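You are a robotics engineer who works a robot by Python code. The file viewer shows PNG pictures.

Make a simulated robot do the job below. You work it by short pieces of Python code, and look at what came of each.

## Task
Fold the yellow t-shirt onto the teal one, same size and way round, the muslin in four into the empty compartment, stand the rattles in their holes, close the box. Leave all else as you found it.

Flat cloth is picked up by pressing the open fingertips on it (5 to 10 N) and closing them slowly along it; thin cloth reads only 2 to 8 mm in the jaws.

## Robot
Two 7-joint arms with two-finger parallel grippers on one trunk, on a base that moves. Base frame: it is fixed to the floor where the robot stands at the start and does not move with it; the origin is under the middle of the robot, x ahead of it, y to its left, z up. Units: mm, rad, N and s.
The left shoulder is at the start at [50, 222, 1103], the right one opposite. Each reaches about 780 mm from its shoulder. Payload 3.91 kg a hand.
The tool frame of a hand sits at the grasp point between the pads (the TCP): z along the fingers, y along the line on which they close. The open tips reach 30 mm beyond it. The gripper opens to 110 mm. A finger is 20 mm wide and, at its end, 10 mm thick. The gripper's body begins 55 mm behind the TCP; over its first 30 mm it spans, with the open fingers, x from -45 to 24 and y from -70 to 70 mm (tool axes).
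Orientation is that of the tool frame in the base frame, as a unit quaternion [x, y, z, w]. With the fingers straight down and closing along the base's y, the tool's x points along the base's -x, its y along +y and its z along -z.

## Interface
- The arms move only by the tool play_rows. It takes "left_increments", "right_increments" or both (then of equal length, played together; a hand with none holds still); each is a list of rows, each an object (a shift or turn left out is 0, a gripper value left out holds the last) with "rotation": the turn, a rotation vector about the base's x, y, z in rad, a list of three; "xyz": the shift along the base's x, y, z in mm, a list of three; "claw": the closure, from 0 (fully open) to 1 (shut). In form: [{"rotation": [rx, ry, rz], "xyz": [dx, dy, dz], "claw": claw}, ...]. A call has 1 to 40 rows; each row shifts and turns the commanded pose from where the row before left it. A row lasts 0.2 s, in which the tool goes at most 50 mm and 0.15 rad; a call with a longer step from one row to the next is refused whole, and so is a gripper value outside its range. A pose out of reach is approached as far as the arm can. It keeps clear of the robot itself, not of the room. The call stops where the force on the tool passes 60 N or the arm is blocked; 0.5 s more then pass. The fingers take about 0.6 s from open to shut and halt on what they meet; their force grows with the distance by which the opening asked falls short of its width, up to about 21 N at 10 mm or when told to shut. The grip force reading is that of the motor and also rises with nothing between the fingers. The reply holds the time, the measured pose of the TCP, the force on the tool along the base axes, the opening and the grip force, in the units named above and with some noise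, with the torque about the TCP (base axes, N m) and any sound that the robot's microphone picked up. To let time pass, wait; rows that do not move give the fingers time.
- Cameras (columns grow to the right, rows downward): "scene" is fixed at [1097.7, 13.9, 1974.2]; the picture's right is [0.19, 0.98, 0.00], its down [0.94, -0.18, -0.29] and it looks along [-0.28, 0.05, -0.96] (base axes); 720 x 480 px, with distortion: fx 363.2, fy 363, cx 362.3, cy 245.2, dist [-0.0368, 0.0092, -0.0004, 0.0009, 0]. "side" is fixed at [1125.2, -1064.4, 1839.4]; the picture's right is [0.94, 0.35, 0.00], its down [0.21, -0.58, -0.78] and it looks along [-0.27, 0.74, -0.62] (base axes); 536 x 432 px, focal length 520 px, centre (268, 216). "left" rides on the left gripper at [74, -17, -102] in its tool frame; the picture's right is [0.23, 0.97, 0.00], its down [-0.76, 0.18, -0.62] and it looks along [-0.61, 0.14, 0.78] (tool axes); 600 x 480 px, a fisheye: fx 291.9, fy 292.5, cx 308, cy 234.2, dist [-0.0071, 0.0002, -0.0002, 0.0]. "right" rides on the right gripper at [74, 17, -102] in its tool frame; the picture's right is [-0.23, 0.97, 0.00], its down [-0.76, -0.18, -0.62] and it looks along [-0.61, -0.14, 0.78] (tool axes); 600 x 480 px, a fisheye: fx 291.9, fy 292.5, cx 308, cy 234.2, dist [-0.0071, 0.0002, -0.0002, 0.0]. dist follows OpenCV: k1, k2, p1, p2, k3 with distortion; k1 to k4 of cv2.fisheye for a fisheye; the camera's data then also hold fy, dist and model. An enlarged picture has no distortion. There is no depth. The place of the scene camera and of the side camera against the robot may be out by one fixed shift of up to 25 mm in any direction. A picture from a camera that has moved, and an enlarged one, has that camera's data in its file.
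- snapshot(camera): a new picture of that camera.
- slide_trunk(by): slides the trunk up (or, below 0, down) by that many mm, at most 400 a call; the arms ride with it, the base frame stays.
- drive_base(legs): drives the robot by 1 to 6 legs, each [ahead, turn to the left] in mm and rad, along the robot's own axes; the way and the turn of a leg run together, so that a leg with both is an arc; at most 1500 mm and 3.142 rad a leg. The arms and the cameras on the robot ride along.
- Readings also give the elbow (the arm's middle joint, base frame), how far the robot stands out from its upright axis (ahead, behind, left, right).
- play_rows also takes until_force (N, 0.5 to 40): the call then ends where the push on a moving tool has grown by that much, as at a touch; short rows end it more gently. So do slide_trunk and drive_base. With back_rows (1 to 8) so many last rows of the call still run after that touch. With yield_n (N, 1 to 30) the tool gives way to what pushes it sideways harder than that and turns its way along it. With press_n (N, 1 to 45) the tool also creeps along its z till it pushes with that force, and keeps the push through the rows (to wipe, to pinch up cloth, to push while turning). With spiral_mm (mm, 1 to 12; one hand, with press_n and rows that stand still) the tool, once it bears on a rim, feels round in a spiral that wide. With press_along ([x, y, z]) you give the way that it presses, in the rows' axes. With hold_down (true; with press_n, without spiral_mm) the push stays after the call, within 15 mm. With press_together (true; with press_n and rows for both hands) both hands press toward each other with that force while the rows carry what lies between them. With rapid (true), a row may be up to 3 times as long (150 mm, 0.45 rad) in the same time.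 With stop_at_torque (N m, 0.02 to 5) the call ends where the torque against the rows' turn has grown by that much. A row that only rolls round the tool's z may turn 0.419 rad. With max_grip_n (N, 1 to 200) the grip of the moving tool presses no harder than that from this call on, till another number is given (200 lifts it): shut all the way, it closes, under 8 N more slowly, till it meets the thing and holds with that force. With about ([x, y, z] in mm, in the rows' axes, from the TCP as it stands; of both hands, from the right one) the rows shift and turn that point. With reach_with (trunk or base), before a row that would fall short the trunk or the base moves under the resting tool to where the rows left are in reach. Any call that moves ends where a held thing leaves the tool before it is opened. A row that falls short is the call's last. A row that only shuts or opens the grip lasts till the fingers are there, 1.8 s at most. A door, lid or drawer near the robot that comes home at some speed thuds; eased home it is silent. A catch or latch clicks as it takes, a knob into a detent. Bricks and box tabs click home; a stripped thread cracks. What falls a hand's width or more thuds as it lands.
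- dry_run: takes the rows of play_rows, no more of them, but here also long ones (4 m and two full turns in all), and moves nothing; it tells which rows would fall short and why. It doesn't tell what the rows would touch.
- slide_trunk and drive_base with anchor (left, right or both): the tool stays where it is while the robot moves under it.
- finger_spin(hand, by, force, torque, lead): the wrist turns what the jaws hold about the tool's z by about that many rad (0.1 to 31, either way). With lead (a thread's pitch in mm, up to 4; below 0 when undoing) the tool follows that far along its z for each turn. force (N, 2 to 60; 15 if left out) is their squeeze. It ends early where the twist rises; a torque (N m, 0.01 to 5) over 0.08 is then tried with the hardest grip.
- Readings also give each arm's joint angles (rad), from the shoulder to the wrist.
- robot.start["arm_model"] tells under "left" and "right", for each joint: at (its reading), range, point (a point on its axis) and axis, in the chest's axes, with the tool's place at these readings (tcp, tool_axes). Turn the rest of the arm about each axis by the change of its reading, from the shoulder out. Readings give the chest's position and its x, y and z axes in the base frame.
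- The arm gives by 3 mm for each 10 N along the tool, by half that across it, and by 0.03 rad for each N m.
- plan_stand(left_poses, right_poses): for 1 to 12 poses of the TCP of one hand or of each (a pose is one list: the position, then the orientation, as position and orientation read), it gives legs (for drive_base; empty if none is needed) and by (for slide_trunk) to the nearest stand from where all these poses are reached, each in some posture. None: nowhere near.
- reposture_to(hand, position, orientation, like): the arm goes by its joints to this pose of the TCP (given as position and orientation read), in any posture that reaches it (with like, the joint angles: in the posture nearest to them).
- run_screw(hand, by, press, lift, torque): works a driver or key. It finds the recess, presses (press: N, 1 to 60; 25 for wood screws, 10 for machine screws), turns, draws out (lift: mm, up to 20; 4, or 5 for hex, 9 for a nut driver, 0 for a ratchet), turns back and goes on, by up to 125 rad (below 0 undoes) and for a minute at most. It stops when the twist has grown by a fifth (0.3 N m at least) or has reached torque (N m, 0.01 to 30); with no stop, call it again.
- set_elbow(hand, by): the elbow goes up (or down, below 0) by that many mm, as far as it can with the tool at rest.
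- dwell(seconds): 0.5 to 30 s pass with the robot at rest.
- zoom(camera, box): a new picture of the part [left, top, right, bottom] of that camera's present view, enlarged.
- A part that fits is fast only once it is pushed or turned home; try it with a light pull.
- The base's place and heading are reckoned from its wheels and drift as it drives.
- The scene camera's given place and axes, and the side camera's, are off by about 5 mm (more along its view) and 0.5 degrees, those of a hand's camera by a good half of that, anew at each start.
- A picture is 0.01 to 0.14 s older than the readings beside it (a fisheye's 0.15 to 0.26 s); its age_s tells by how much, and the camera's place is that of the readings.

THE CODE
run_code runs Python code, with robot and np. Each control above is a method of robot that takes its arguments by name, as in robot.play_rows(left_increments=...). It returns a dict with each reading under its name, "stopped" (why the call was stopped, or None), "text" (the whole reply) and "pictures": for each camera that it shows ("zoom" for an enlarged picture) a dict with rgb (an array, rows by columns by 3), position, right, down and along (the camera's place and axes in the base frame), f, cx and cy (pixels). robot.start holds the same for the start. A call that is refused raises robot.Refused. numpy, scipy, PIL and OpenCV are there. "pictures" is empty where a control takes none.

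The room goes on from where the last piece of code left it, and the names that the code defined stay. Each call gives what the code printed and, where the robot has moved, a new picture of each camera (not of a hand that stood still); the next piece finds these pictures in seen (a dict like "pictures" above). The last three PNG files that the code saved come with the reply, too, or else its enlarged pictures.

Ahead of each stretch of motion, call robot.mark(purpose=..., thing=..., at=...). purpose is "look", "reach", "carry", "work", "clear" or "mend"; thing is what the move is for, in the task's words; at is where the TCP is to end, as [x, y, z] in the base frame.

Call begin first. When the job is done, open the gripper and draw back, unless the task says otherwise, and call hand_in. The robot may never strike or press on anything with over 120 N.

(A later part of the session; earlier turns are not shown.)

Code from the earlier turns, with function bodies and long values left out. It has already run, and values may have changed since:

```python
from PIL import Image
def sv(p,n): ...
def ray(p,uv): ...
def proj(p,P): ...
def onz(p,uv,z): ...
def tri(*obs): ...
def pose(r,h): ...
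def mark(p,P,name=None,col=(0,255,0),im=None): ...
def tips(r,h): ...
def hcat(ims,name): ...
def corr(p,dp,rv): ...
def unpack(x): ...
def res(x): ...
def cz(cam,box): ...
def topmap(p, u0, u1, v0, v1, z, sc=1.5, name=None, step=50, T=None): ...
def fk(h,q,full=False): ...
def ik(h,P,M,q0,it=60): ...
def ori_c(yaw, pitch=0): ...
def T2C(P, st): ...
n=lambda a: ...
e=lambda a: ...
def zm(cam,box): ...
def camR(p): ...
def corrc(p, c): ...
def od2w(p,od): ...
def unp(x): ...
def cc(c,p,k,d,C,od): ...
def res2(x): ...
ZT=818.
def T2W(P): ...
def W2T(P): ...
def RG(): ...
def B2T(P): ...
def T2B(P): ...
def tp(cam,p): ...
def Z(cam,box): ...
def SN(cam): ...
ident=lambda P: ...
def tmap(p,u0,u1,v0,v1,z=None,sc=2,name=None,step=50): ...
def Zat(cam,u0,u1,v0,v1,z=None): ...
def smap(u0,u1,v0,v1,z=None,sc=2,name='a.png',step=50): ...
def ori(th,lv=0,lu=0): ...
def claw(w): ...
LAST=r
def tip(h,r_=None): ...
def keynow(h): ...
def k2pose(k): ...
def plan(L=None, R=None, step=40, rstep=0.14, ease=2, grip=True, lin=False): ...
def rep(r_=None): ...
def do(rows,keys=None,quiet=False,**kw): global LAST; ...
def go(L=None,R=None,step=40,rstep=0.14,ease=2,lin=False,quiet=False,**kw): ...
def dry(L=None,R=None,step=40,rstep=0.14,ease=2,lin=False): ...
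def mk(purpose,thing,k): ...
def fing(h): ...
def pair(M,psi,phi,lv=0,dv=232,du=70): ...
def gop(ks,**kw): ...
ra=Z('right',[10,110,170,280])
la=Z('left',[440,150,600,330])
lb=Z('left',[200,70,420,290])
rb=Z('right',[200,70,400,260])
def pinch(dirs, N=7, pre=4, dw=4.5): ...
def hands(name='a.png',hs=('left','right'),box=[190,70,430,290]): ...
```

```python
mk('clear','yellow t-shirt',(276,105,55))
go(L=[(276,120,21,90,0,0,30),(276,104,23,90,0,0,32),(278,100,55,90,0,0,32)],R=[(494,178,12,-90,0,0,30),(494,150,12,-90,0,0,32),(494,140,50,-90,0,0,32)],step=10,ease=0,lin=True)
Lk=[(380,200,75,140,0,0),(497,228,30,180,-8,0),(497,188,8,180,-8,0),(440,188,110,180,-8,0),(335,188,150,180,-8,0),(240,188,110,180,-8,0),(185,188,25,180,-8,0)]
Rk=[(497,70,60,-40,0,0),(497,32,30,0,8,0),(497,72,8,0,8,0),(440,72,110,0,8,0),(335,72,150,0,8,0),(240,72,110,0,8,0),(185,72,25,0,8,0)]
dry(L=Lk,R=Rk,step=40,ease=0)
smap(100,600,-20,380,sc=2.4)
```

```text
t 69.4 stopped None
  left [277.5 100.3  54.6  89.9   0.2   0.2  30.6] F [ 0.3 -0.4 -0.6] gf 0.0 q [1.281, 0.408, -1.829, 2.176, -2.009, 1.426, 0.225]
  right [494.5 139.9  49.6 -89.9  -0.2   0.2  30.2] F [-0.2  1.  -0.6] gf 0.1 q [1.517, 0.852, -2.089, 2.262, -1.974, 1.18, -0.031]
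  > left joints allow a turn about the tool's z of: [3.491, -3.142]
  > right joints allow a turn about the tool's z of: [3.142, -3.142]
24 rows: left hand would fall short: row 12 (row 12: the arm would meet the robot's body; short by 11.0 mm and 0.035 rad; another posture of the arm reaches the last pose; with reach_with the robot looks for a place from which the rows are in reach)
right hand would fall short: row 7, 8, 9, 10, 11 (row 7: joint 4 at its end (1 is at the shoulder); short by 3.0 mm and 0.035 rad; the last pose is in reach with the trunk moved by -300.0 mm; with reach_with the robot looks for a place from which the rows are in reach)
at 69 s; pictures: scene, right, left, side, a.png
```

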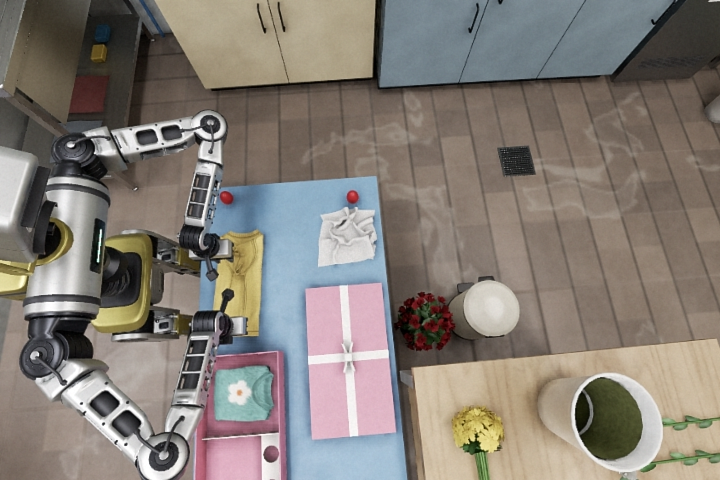

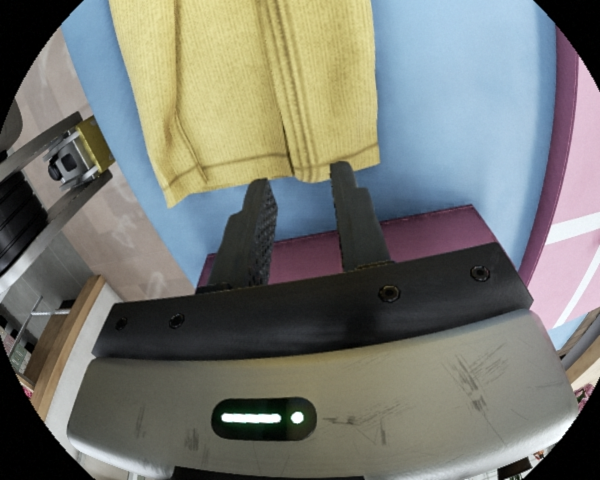

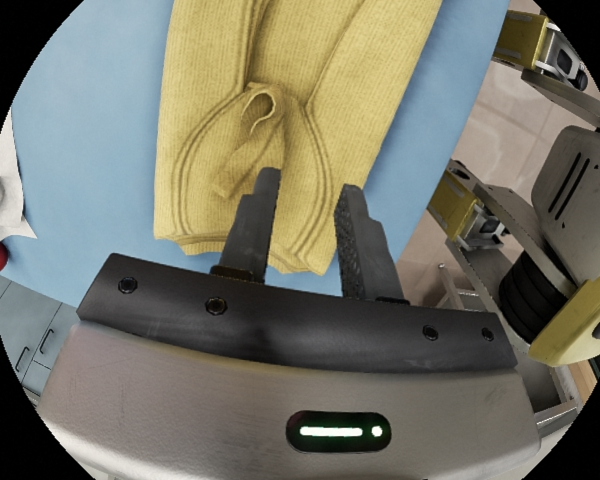

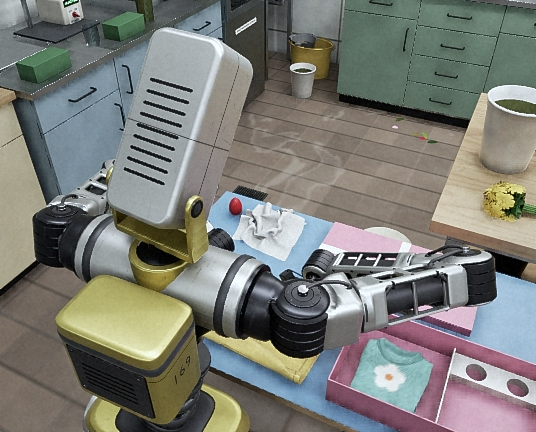

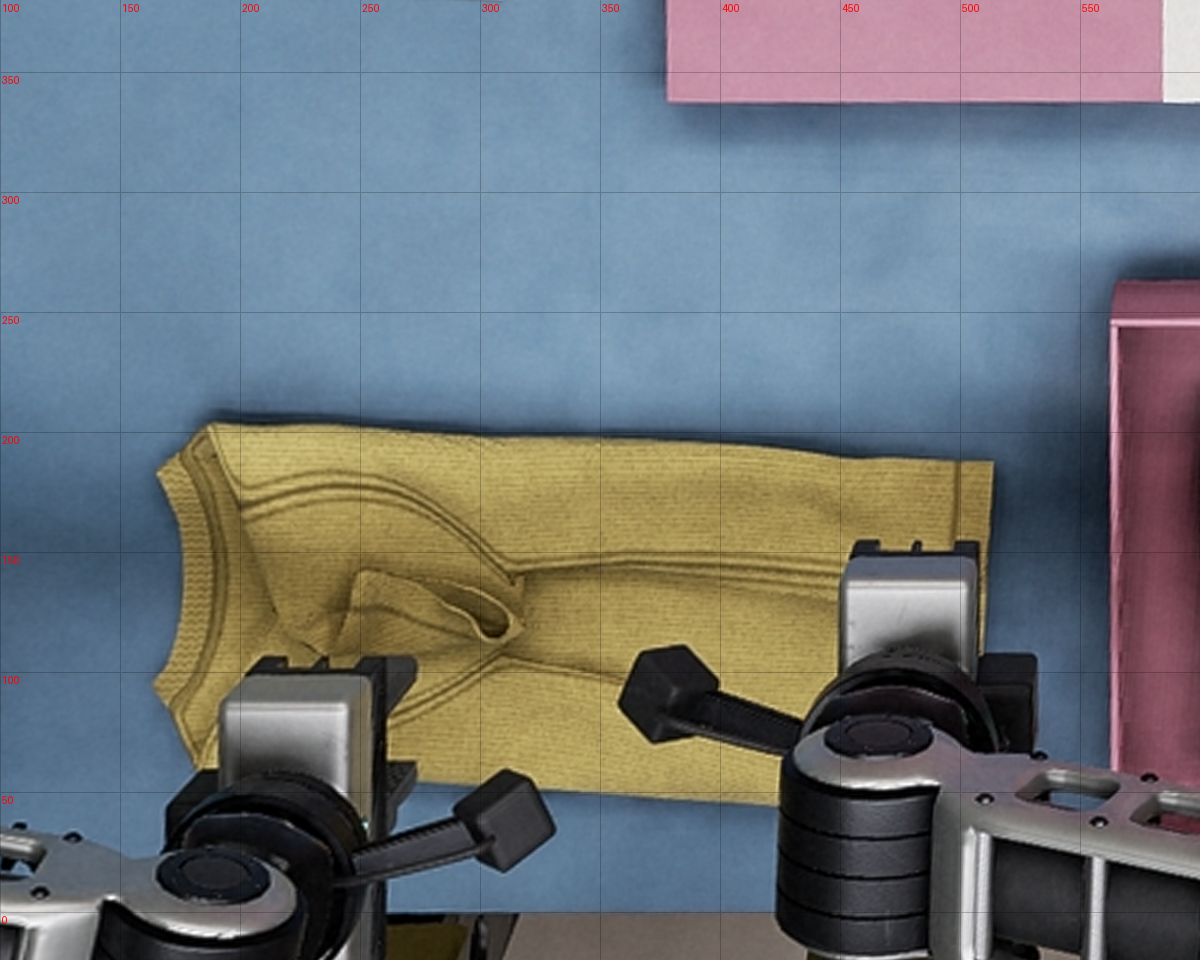

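```python
ra=Z('right',[110,40,400,230]);tmap(ra,400,560,10,210,z=ZT+8,sc=4,step=20,name='a.png')
import io,contextlib
def dry2(L=None,R=None,**kw):
    rows,keys=plan(L,R,**kw);N=len(next(iter(rows.values())))
    t=robot.dry_run(**{k:v[:40] for k,v in rows.items()})['text'];print(N,'rows:',t)
    import re
    for h in keys:
        m=re.search(h+r' hand would fall short: rows? ([\d, ]+)',t)
        if m: print(h,[keys[h][int(i)-1].round().tolist() for i in m.group(1).replace(' ','').split(',') if i])
for ll,lr in((0,0),(-8,0),(-6,5)):
    Lk=[(380,200,75,140,0,0),(488,170,30,180,ll,0),(488,170,6,180,ll,0),(430,174,105,180,ll,0),(335,179,140,180,ll,0),(245,184,105,180,ll,0),(190,186,25,180,ll,0)]
    Rk=[(490,75,55,-40,0,0),(486,54,30,0,lr,0),(486,54,6,0,lr,0),(430,58,105,0,lr,0),(335,63,140,0,lr,0),(245,68,105,0,lr,0),(190,72,25,0,lr,0)]
    dry2(L=Lk,R=Rk,step=40,ease=0)
```

```text
23 rows: right hand would fall short: row 15 (row 15: joint 4 at its end (1 is at the shoulder); short by 20.0 mm and 0.0 rad; the last pose is in reach with the trunk moved by -300.0 mm; with reach_with the robot looks for a place from which the rows are in reach)
right [[438.0, 57.0, 97.0, 0.0, 0.0, 0.0]]
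23 rows: right hand would fall short: row 15 (row 15: joint 4 at its end (1 is at the shoulder); short by 10.0 mm and 0.0 rad; the last pose is in reach with the trunk moved by -300.0 mm; with reach_with the robot looks for a place from which the rows are in reach)
right [[439.0, 57.0, 96.0, 0.0, 0.0, 0.0]]
23 rows: right hand would fall short: row 10, 14, 15 (row 10: joint 4 at its end (1 is at the shoulder); short by 4.0 mm and 0.07 rad; the last pose is in reach with the trunk moved by -300.0 mm; with reach_with the robot looks for a place from which the rows are in reach)
right [[487.0, 59.0, 48.0, -12.0, 3.0, 0.0], [459.0, 56.0, 64.0, 0.0, 5.0, 0.0], [439.0, 57.0, 96.0, 0.0, 5.0, 0.0]]
at 69 s; pictures: scene, side, a.png
```

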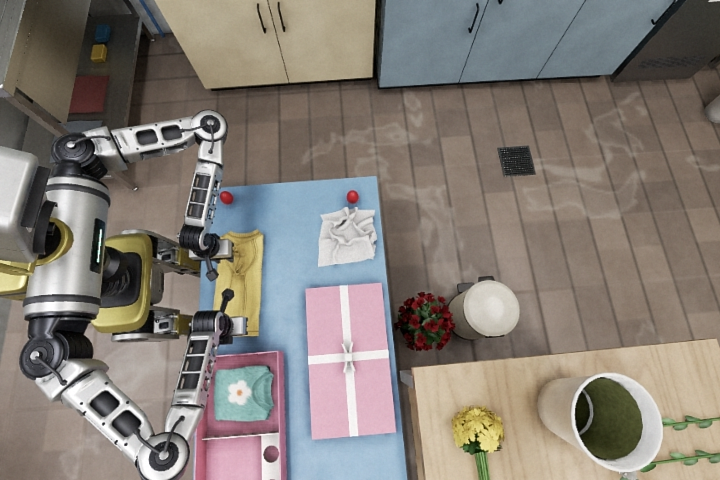

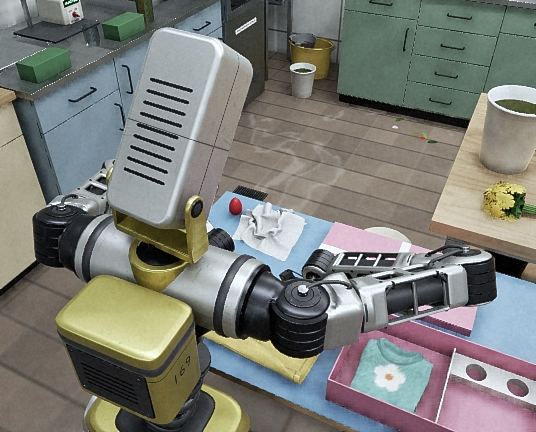

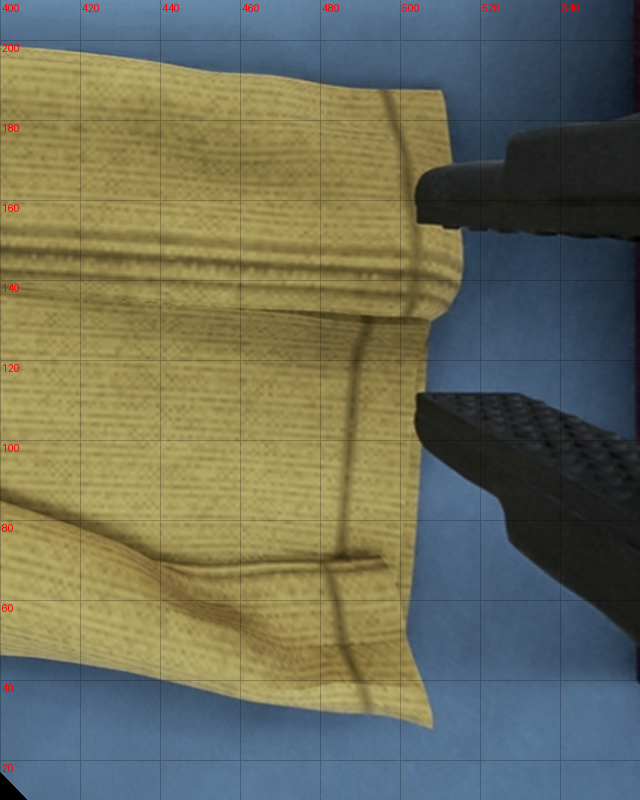

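```python
Lk=[(385,185,72,140,-3,0),(470,175,45,178,-8,0),(487,171,20,178,-8,0)]
Rk=[(492,85,48,-38,0,0),(484,57,32,-3,0,0),(481,53,24,-3,0,0)]
Lk2=[(487,171,6,178,-8,0),(430,177,55,178,-8,0),(338,182,125,180,-8,0),(260,184,80,180,-8,0),(218,185,28,180,-8,0)]
Rk2=[(481,53,6,-3,0,0),(425,62,55,-2,0,0),(335,69,125,0,0,0),(258,72,80,0,0,0),(216,73,28,0,0,0)]
dry2(L=Lk+Lk2,R=Rk+Rk2,step=30,ease=0)
```

```text
25 rows: every row is in reach
at 69 s; pictures: scene, side
```

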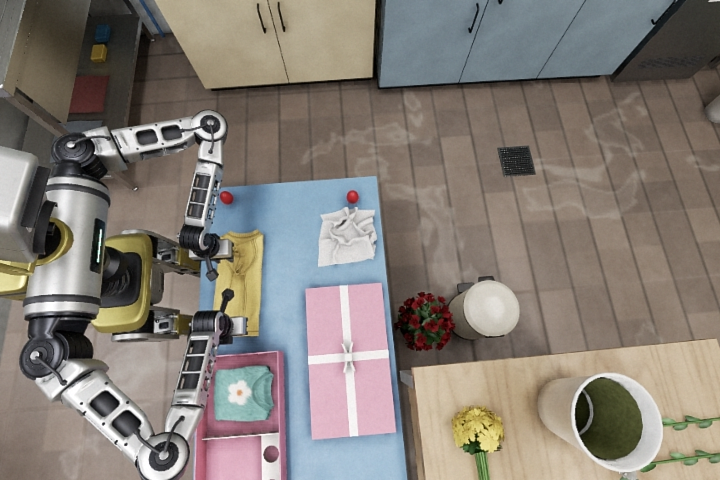

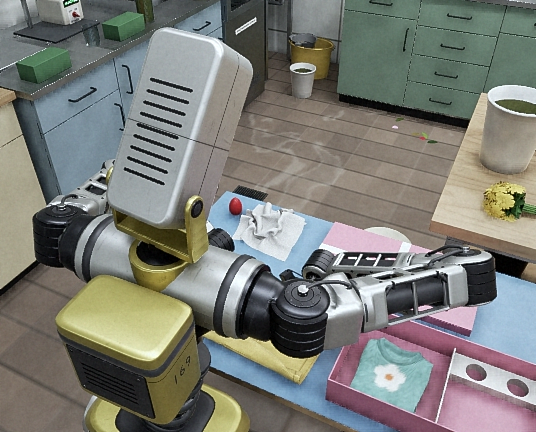

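```python
from scipy.spatial import cKDTree
def handpts(h,k,w=40):
    R=ori(*k[3:6]);P=np.array(k[:3])-R.apply([0,0,30]);g=np.mgrid
    s=1 if h=='right' else -1
    body=g[-45:24:8j,-58:58:10j,-120:-55:6j].reshape(3,-1).T
    cam=g[-20:20:4j,-20:20:4j,-20:20:4j].reshape(3,-1).T+[80,18*s,-108]
    arm=np.linspace([30,8*s,-130],[80,18*s,-110],5)
    wr=np.array([[48*np.cos(a),48*np.sin(a),z] for a in np.linspace(0,6.28,16) for z in np.linspace(-230,-120,6)])
    fi=np.array([[x,y*(w/2+t),z] for x in(-10,10) for y in(-1,1) for t in(0,14) for z in np.linspace(-55,30,6)])
    return P+R.apply(np.vstack([body,cam,arm,wr,fi]))
def gap(L,R,**kw):
    rows,keys=plan(L,R,**kw);n_=len(next(iter(keys.values())))
    kl=keys.get('left',[keynow('left')]*n_);kr=keys.get('right',[keynow('right')]*n_)
    return [int(cKDTree(handpts('left',a)).query(handpts('right',b))[0].min()) for a,b in zip(kl,kr)]
print(gap(Lk+Lk2,Rk+Rk2,step=30))
Lk=[(300,140,66,118,-1,0),(390,195,72,150,-4,0),(470,178,45,178,-8,0),(487,171,20,178,-8,0)]
Rk=[(494,110,50,-62,0,0),(490,72,42,-25,0,0),(484,57,32,-3,0,0),(481,53,24,-3,0,0)]
print(gap(Lk,Rk,step=30));dry2(Lk,Rk,step=30)
```

```text
[14, 3, 26, 18, 40, 35, 36, 25, 10, 3, 19, 34, 39, 39, 38, 38, 37, 36, 36, 36, 35, 35, 34, 34, 34, 34, 34]
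[18, 16, 10, 49, 39, 57, 54, 56, 46, 26, 12, 30, 40, 41, 40, 39]
16 rows: every row is in reach
at 69 s; pictures: scene, side
```

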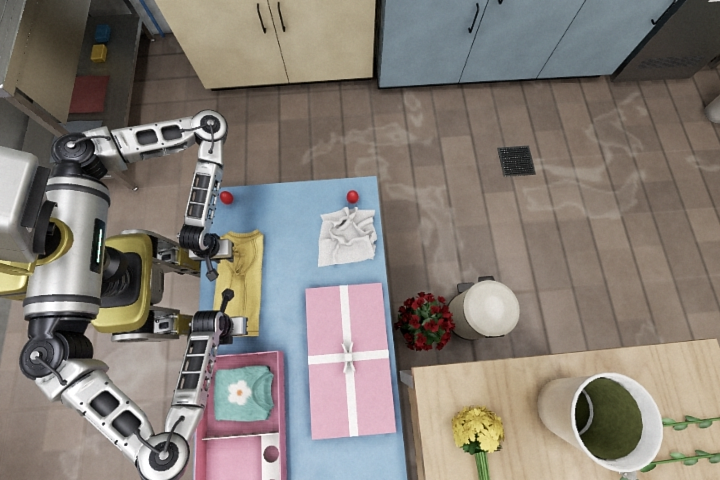

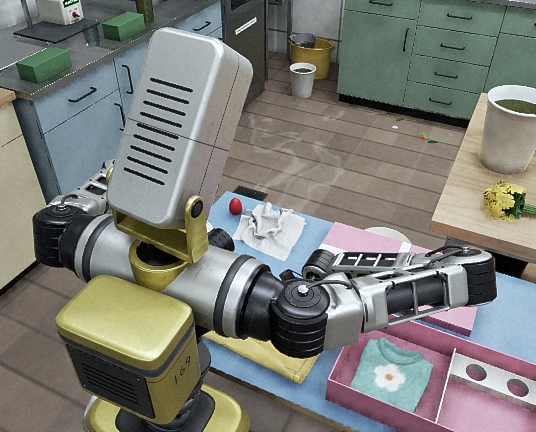

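```python
Lk=[(275,135,85,116,-1,0,34),(380,208,80,152,-5,0,34),(474,196,45,178,-8,0,34),(485,171,20,178,-8,0,34)]
Rk=[(496,112,48,-62,0,0,34),(490,70,42,-22,0,0,34),(484,55,32,-3,0,0,34),(479,53,24,-3,0,0,34)]
g=gap(Lk,Rk,step=35);print(g)
if min(g)>=17:
    mk('reach','yellow t-shirt',(485,171,0))
    go(L=Lk,R=Rk,step=35)
    smap(100,600,-20,380,sc=2.4)
    hcat([tmap(Z('left',[130,20,470,300]),400,560,10,210,z=ZT+8,sc=3.5,step=20),tmap(Z('right',[130,20,470,300]),400,560,10,210,z=ZT+8,sc=3.5,step=20)],'b.png')
```

```text
[19, 20, 17, 52, 67, 75, 83, 81, 69, 47, 28, 46, 60, 60, 47, 39]
t 73.0 stopped None
  left [485.1 170.2  20.3 178.2  -8.1   0.1  33.5] F [ 1.8 -0.4  1.3] gf 0.1 q [1.126, -0.316, -1.66, 1.072, -1.831, 1.447, 1.347]
  right [479.   52.   23.7  -2.9  -0.2  -0.5  33.1] F [ 0.2  1.2 -0.7] gf 0.0 q [1.381, 0.763, -2.224, 2.445, -2.299, 1.211, -1.189]
  > left joints allow a turn about the tool's z of: [4.363, -1.745]
  > right joints allow a turn about the tool's z of: [5.236, -2.094]
at 73 s; pictures: scene, right, left, side, a.png, b.png
```

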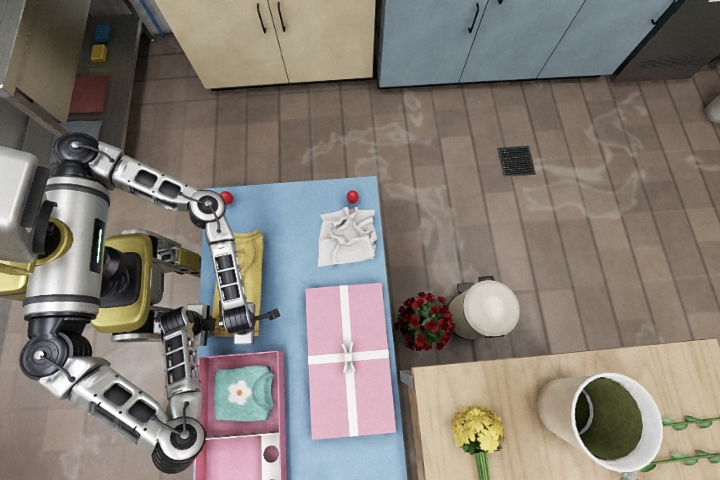

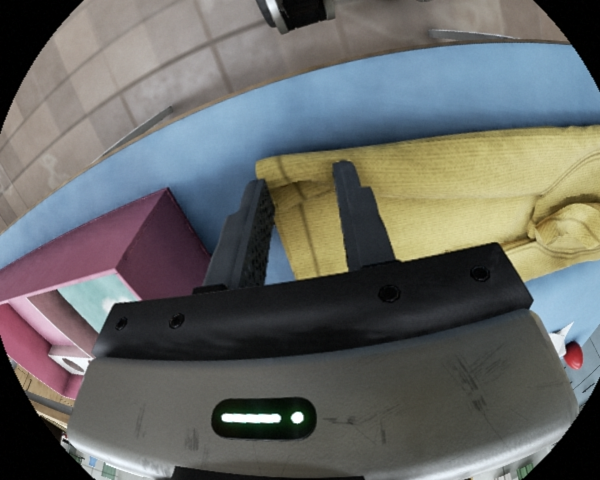

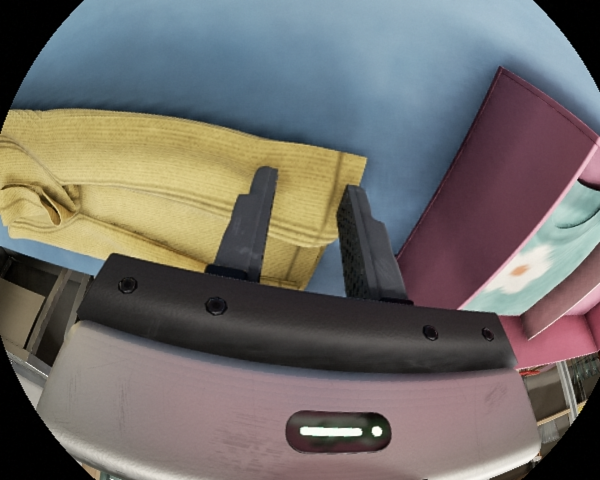

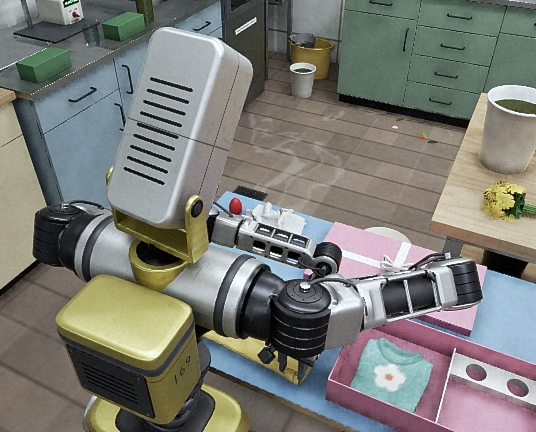

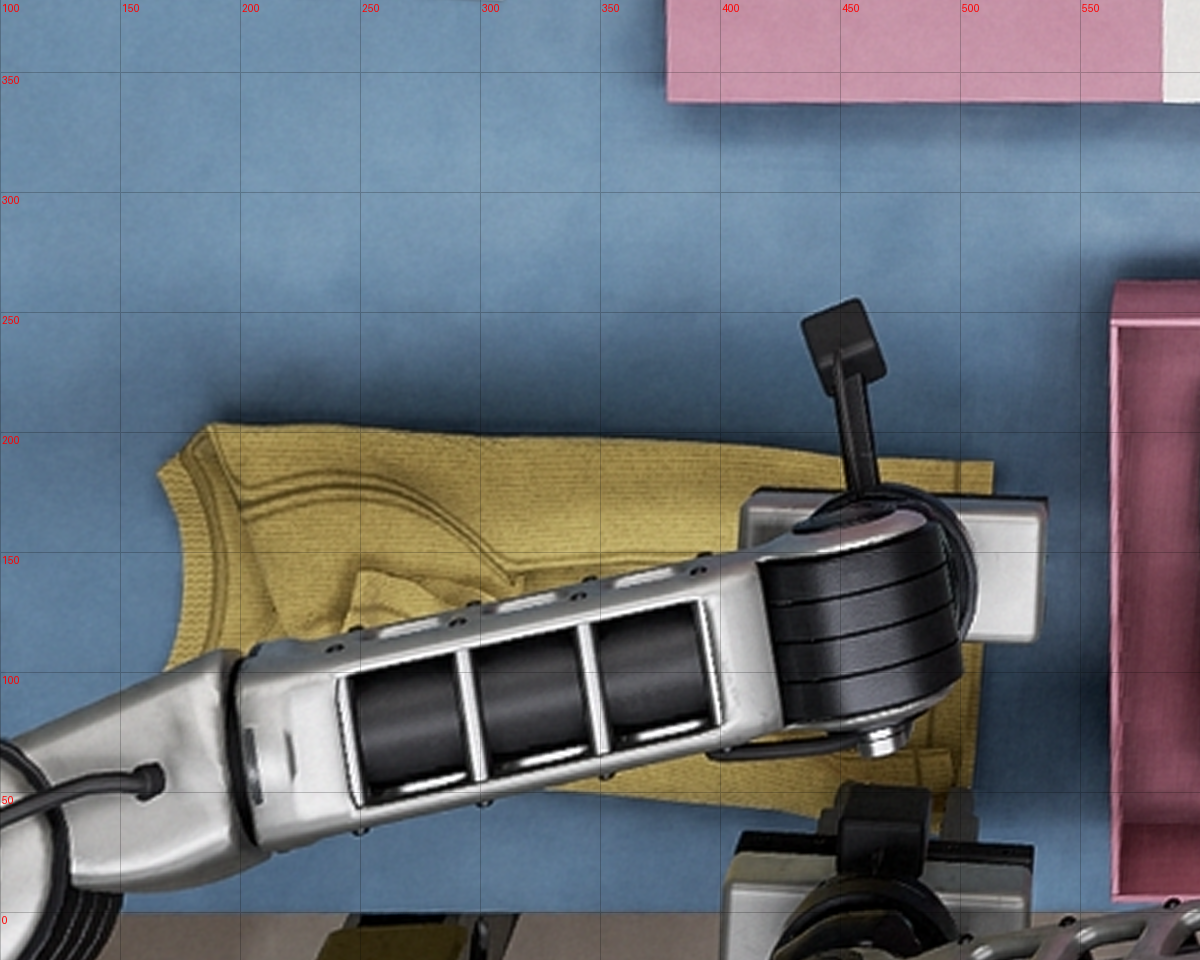

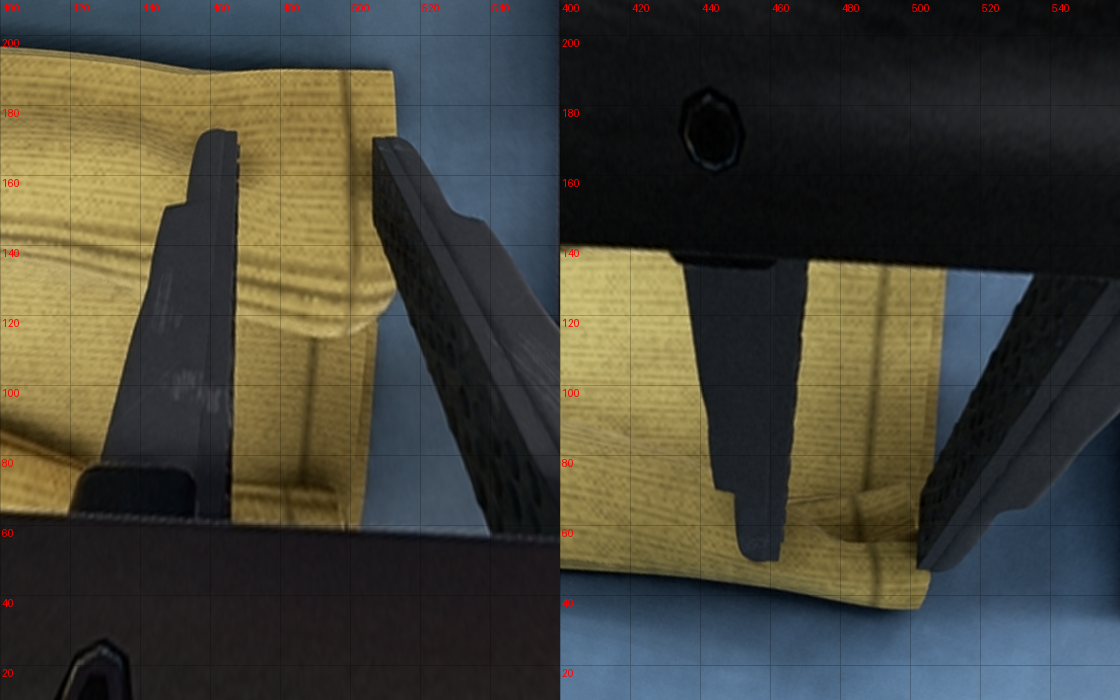

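```python
go(L=[(485,171,9,178,-8,0)],R=[(479,53,9,-3,0,0)],step=10,ease=1,quiet=True)
pinch({'left':(-1,0),'right':(-1,0)})
hands(box=[170,70,450,300])
```

```text
touch {'left': (array([485.2, 171.4,   6.7]), [-0.3, 0.0, 7.8]), 'right': (array([478.2,  53. ,   7.2]), [2.0, 2.2, 5.6])}
t 77.1 stopped None
  left [471.6 171.4   6.7 177.7  -7.7   0.3   3.2] F [4.3 0.1 6.2] gf 21.1 q [1.108, -0.267, -1.681, 1.114, -1.848, 1.415, 1.342]
  right [463.8  52.9   6.7  -2.9  -0.2   0.1   5.4] F [2.8 1.4 8.2] gf 2.6 q [1.321, 0.679, -2.203, 2.377, -2.313, 1.218, -1.154]
  > left joints allow a turn about the tool's z of: [4.363, -1.745]
  > right joints allow a turn about the tool's z of: [5.061, -2.094]
at 77 s; pictures: scene, right, left, side, a.png
```

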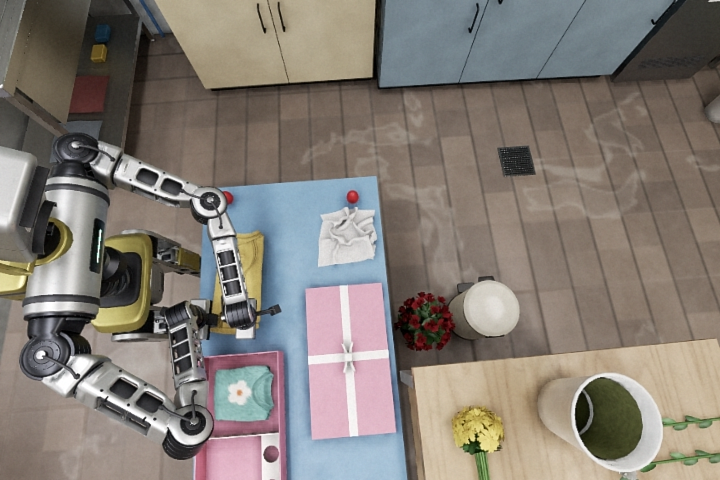

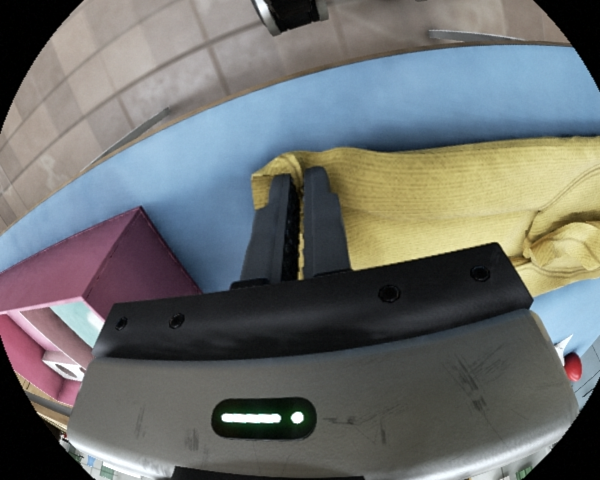

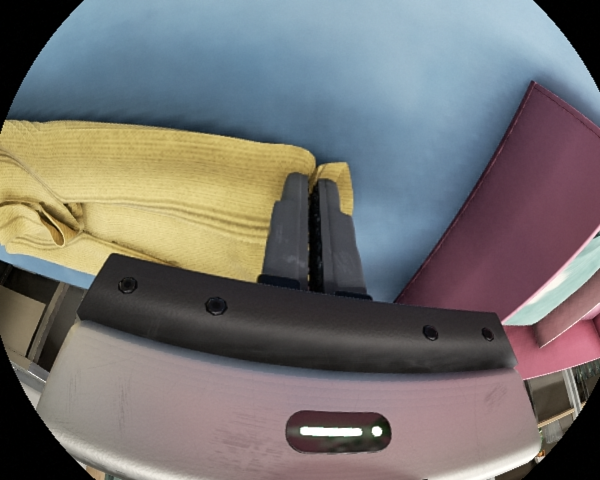

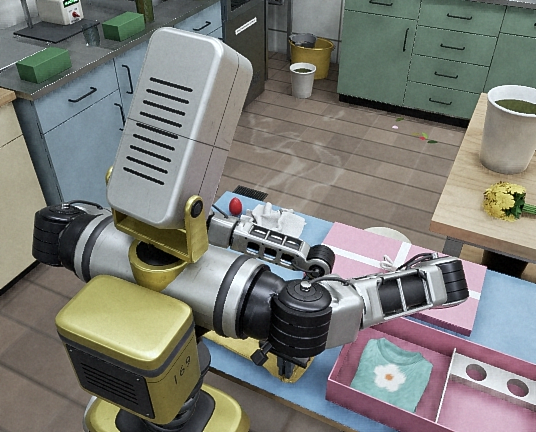

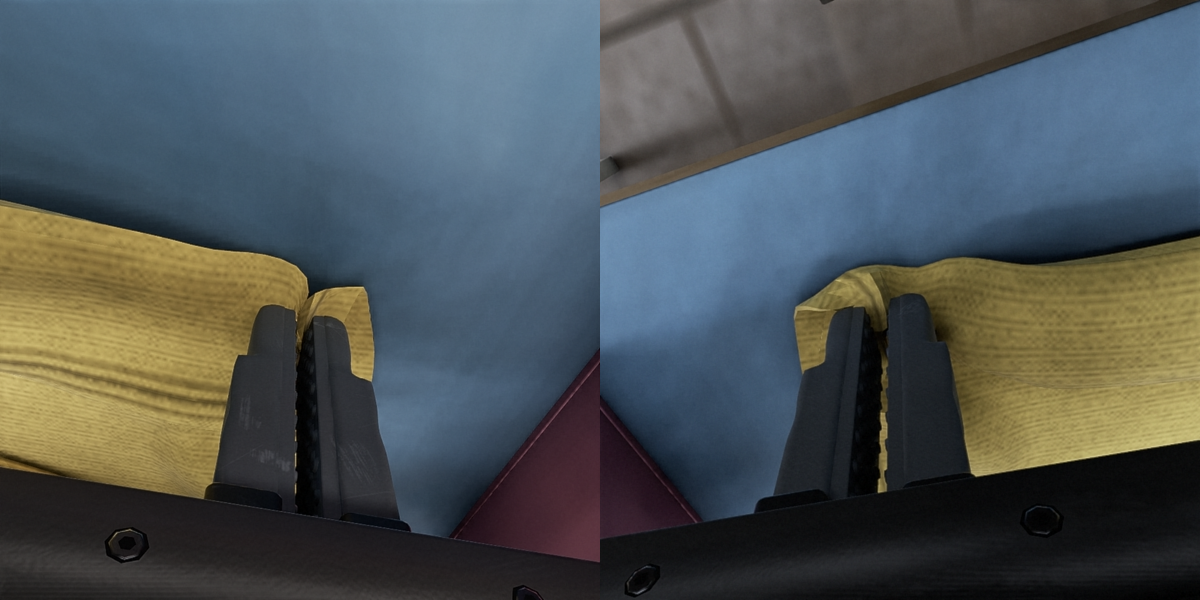

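```python
mk('work','yellow t-shirt',(230,185,30))
Lk=[(455,173,35,178,-8,0,0),(405,178,85,178,-8,0,0),(335,182,122,178,-8,0,0),(265,185,85,178,-8,0,0),(234,186,32,178,-8,0,0)]
Rk=[(448,57,35,-3,0,0,0),(400,63,85,-2,0,0,0),(331,68,120,-2,0,0,0),(261,71,85,-2,0,0,0),(230,72,32,-2,0,0,0)]
rows,keys=plan(Lk,Rk,step=22)
for h in rows:
    for row in rows[h]:row['claw']=1.0
do(rows,keys)
smap(100,600,-20,380,z=ZT+12,sc=2.4)
```

```text
t 80.9 stopped None
  left [231.9 185.7  28.5 178.1  -8.2  -0.3   3.2] F [ 1.5 -0.5  2.3] gf 21.2 q [1.157, 0.524, -1.625, 1.806, -1.848, 1.454, 1.239]
  right [229.7  72.8  30.   -2.4   0.3   0.1   2.9] F [-0.2  2.   1.5] gf 20.7 q [1.299, -0.115, -1.918, 1.784, -1.916, 1.337, -1.073]
  > left joints allow a turn about the tool's z of: [4.189, -2.094]
  > right joints allow a turn about the tool's z of: [4.712, -1.92]
at 81 s; pictures: scene, right, left, side, a.png
```

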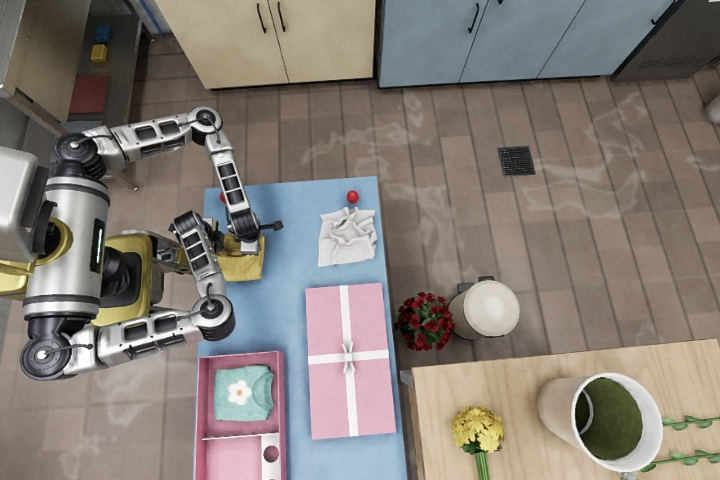

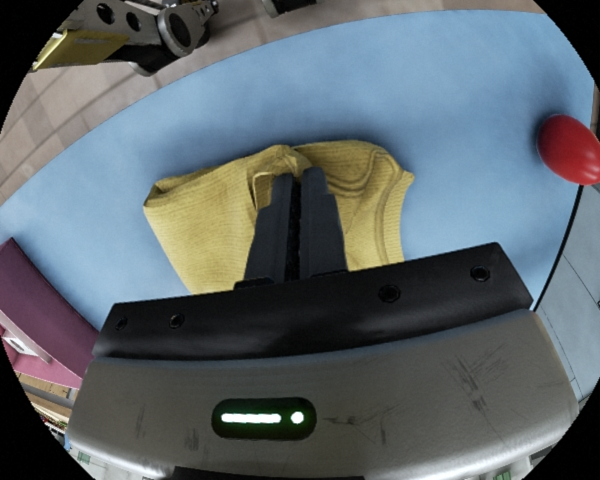

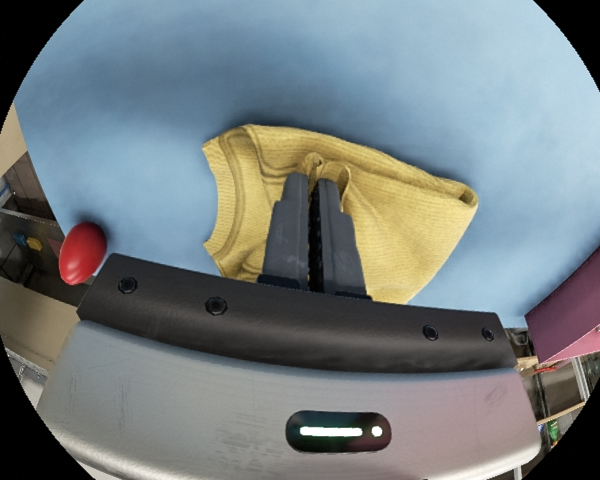

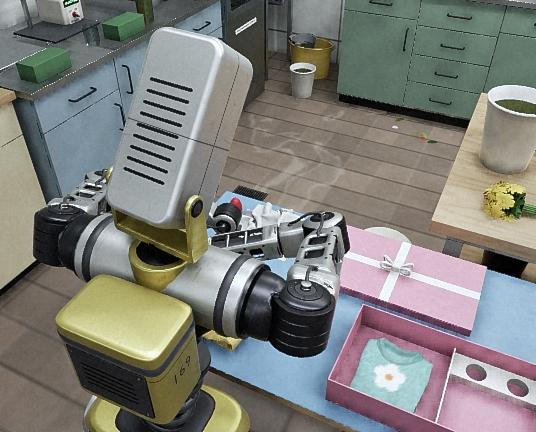

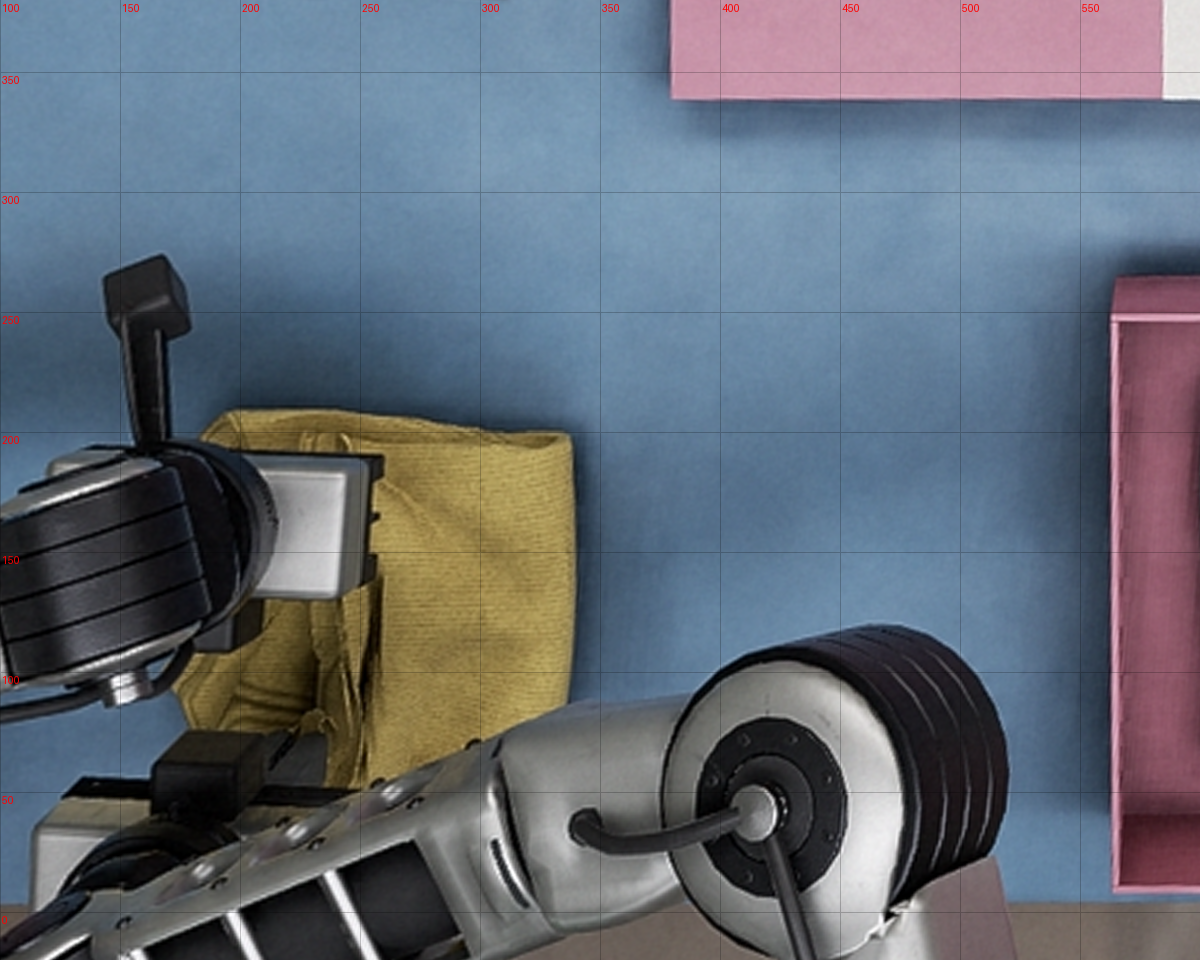

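```python
mk('clear','yellow t-shirt',(200,200,90))
go(L=[(241,187,22,178,-8,0)],R=[(239,72,22,-2,0,0)],step=8,ease=0,quiet=True)
go(L=[(228,187,22,178,-8,0,30),(197,187,22,178,-8,0,30),(193,190,55,178,-8,0,30)],R=[(226,72,22,-2,0,0,30),(195,72,22,-2,0,0,30),(192,72,55,-2,0,0,30)],step=10,ease=0,lin=True)
smap(100,600,-20,380,z=ZT+12,sc=2.4)
hands('b.png',box=[100,40,560,320])
```

```text
t 84.3 stopped None
  left [192.2 190.   55.2 178.2  -8.    0.   30.2] F [ 1.   0.4 -1.8] gf 0.1 q [1.199, 0.661, -1.588, 1.892, -1.799, 1.482, 1.173]
  right [192.3  72.8  54.8  -1.9  -0.1   0.1  29.9] F [0.8 1.7 0.3] gf 0.1 q [1.323, -0.22, -1.848, 1.676, -1.836, 1.382, -1.117]
  > left joints allow a turn about the tool's z of: [4.189, -2.094]
  > right joints allow a turn about the tool's z of: [4.538, -1.92]
at 85 s; pictures: scene, right, left, side, a.png, b.png
```

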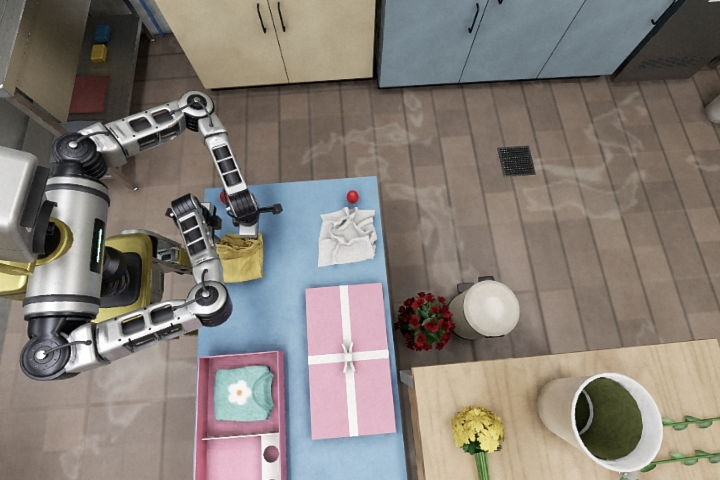

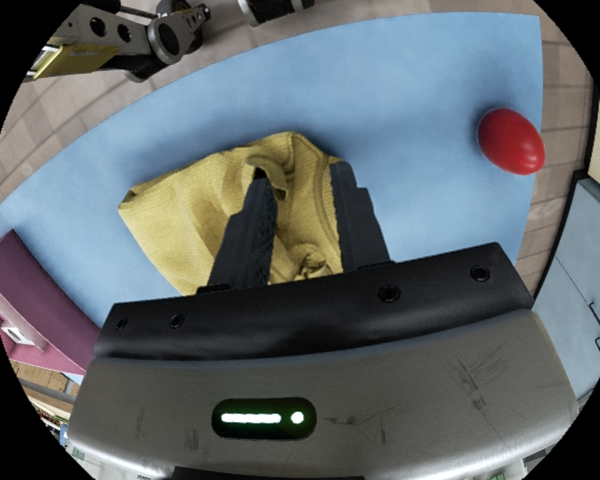

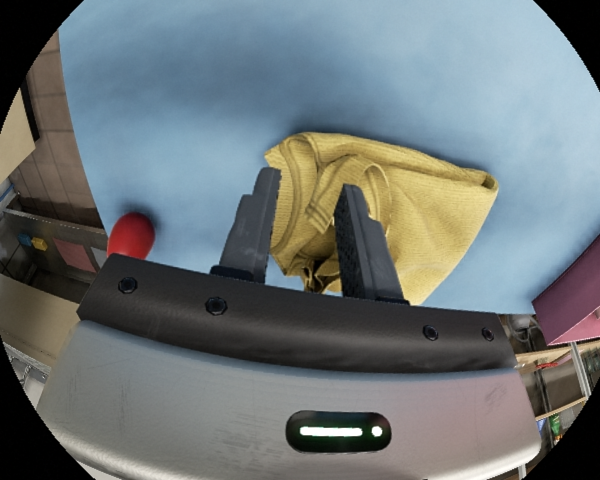

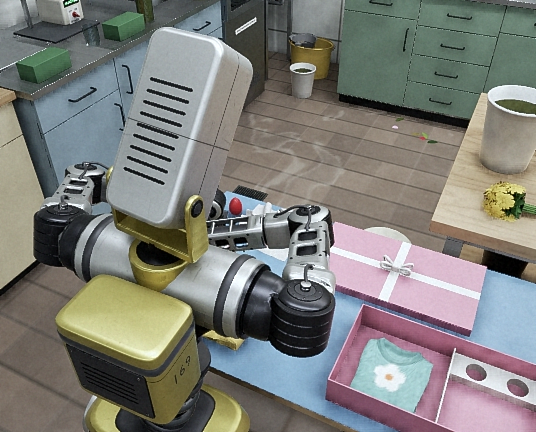

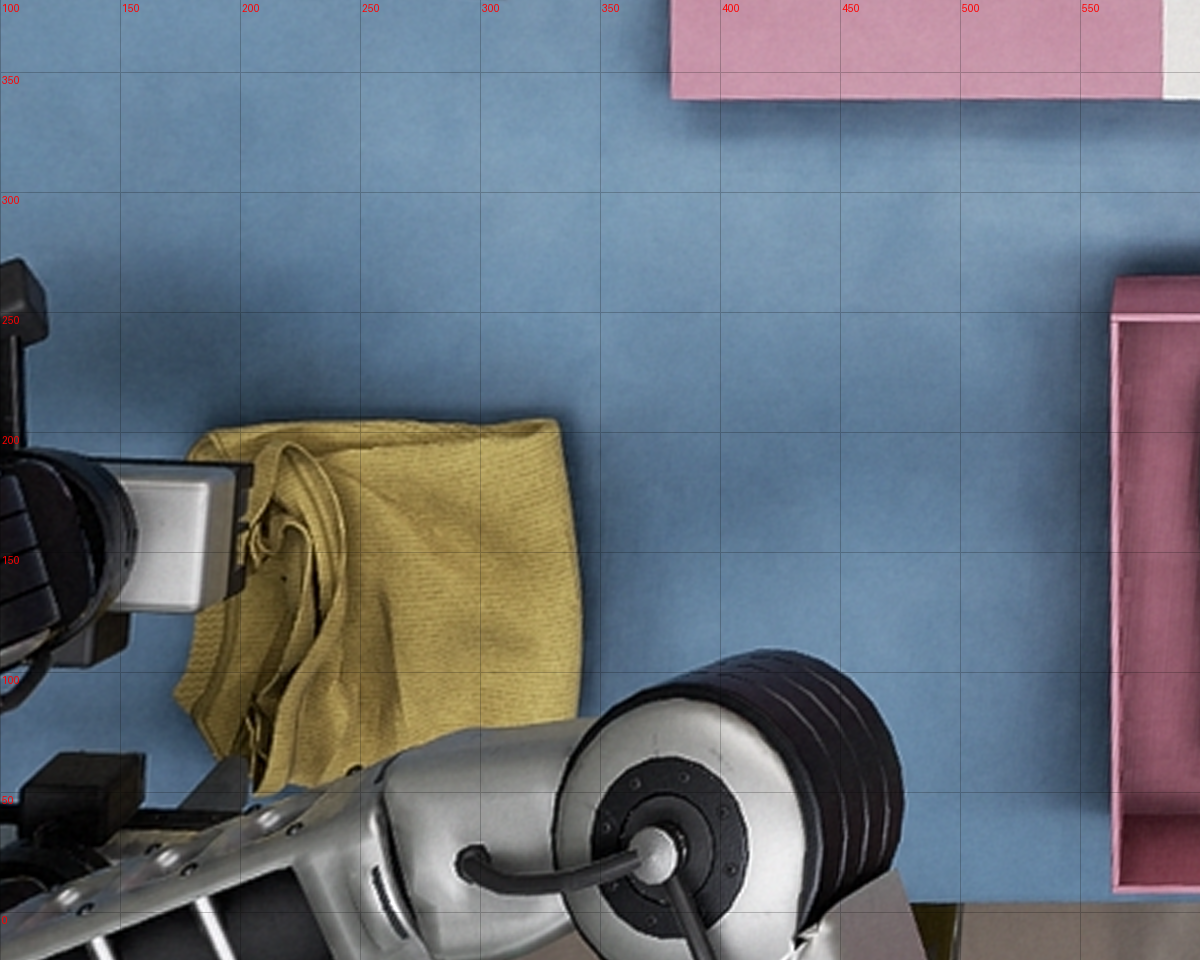

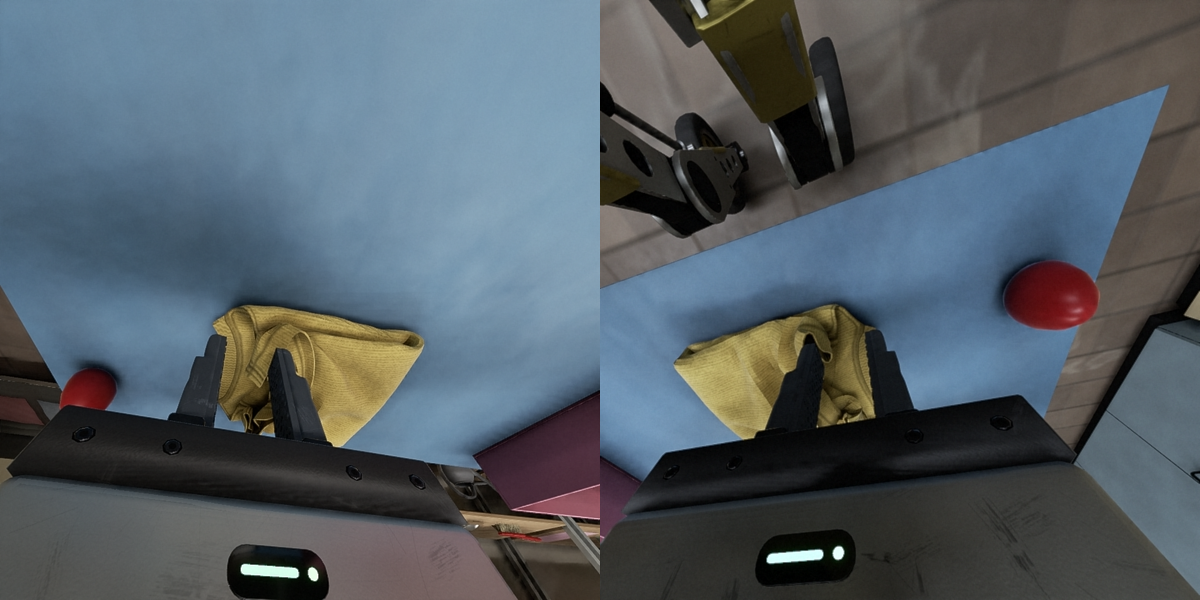

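```python
sa=Zat('scene',150,370,30,230,ZT+20);la=Z('left',[250,110,510,320]);ra=Z('right',[110,110,370,320]);sd=Z('side',[195,310,275,370])
sv(sa,'a.png');hcat([Image.fromarray(la['rgb']),Image.fromarray(ra['rgb'])],'b.png');sv(sd,'c.png')
```

```text
at 85 s; pictures: a.png, b.png, c.png
```

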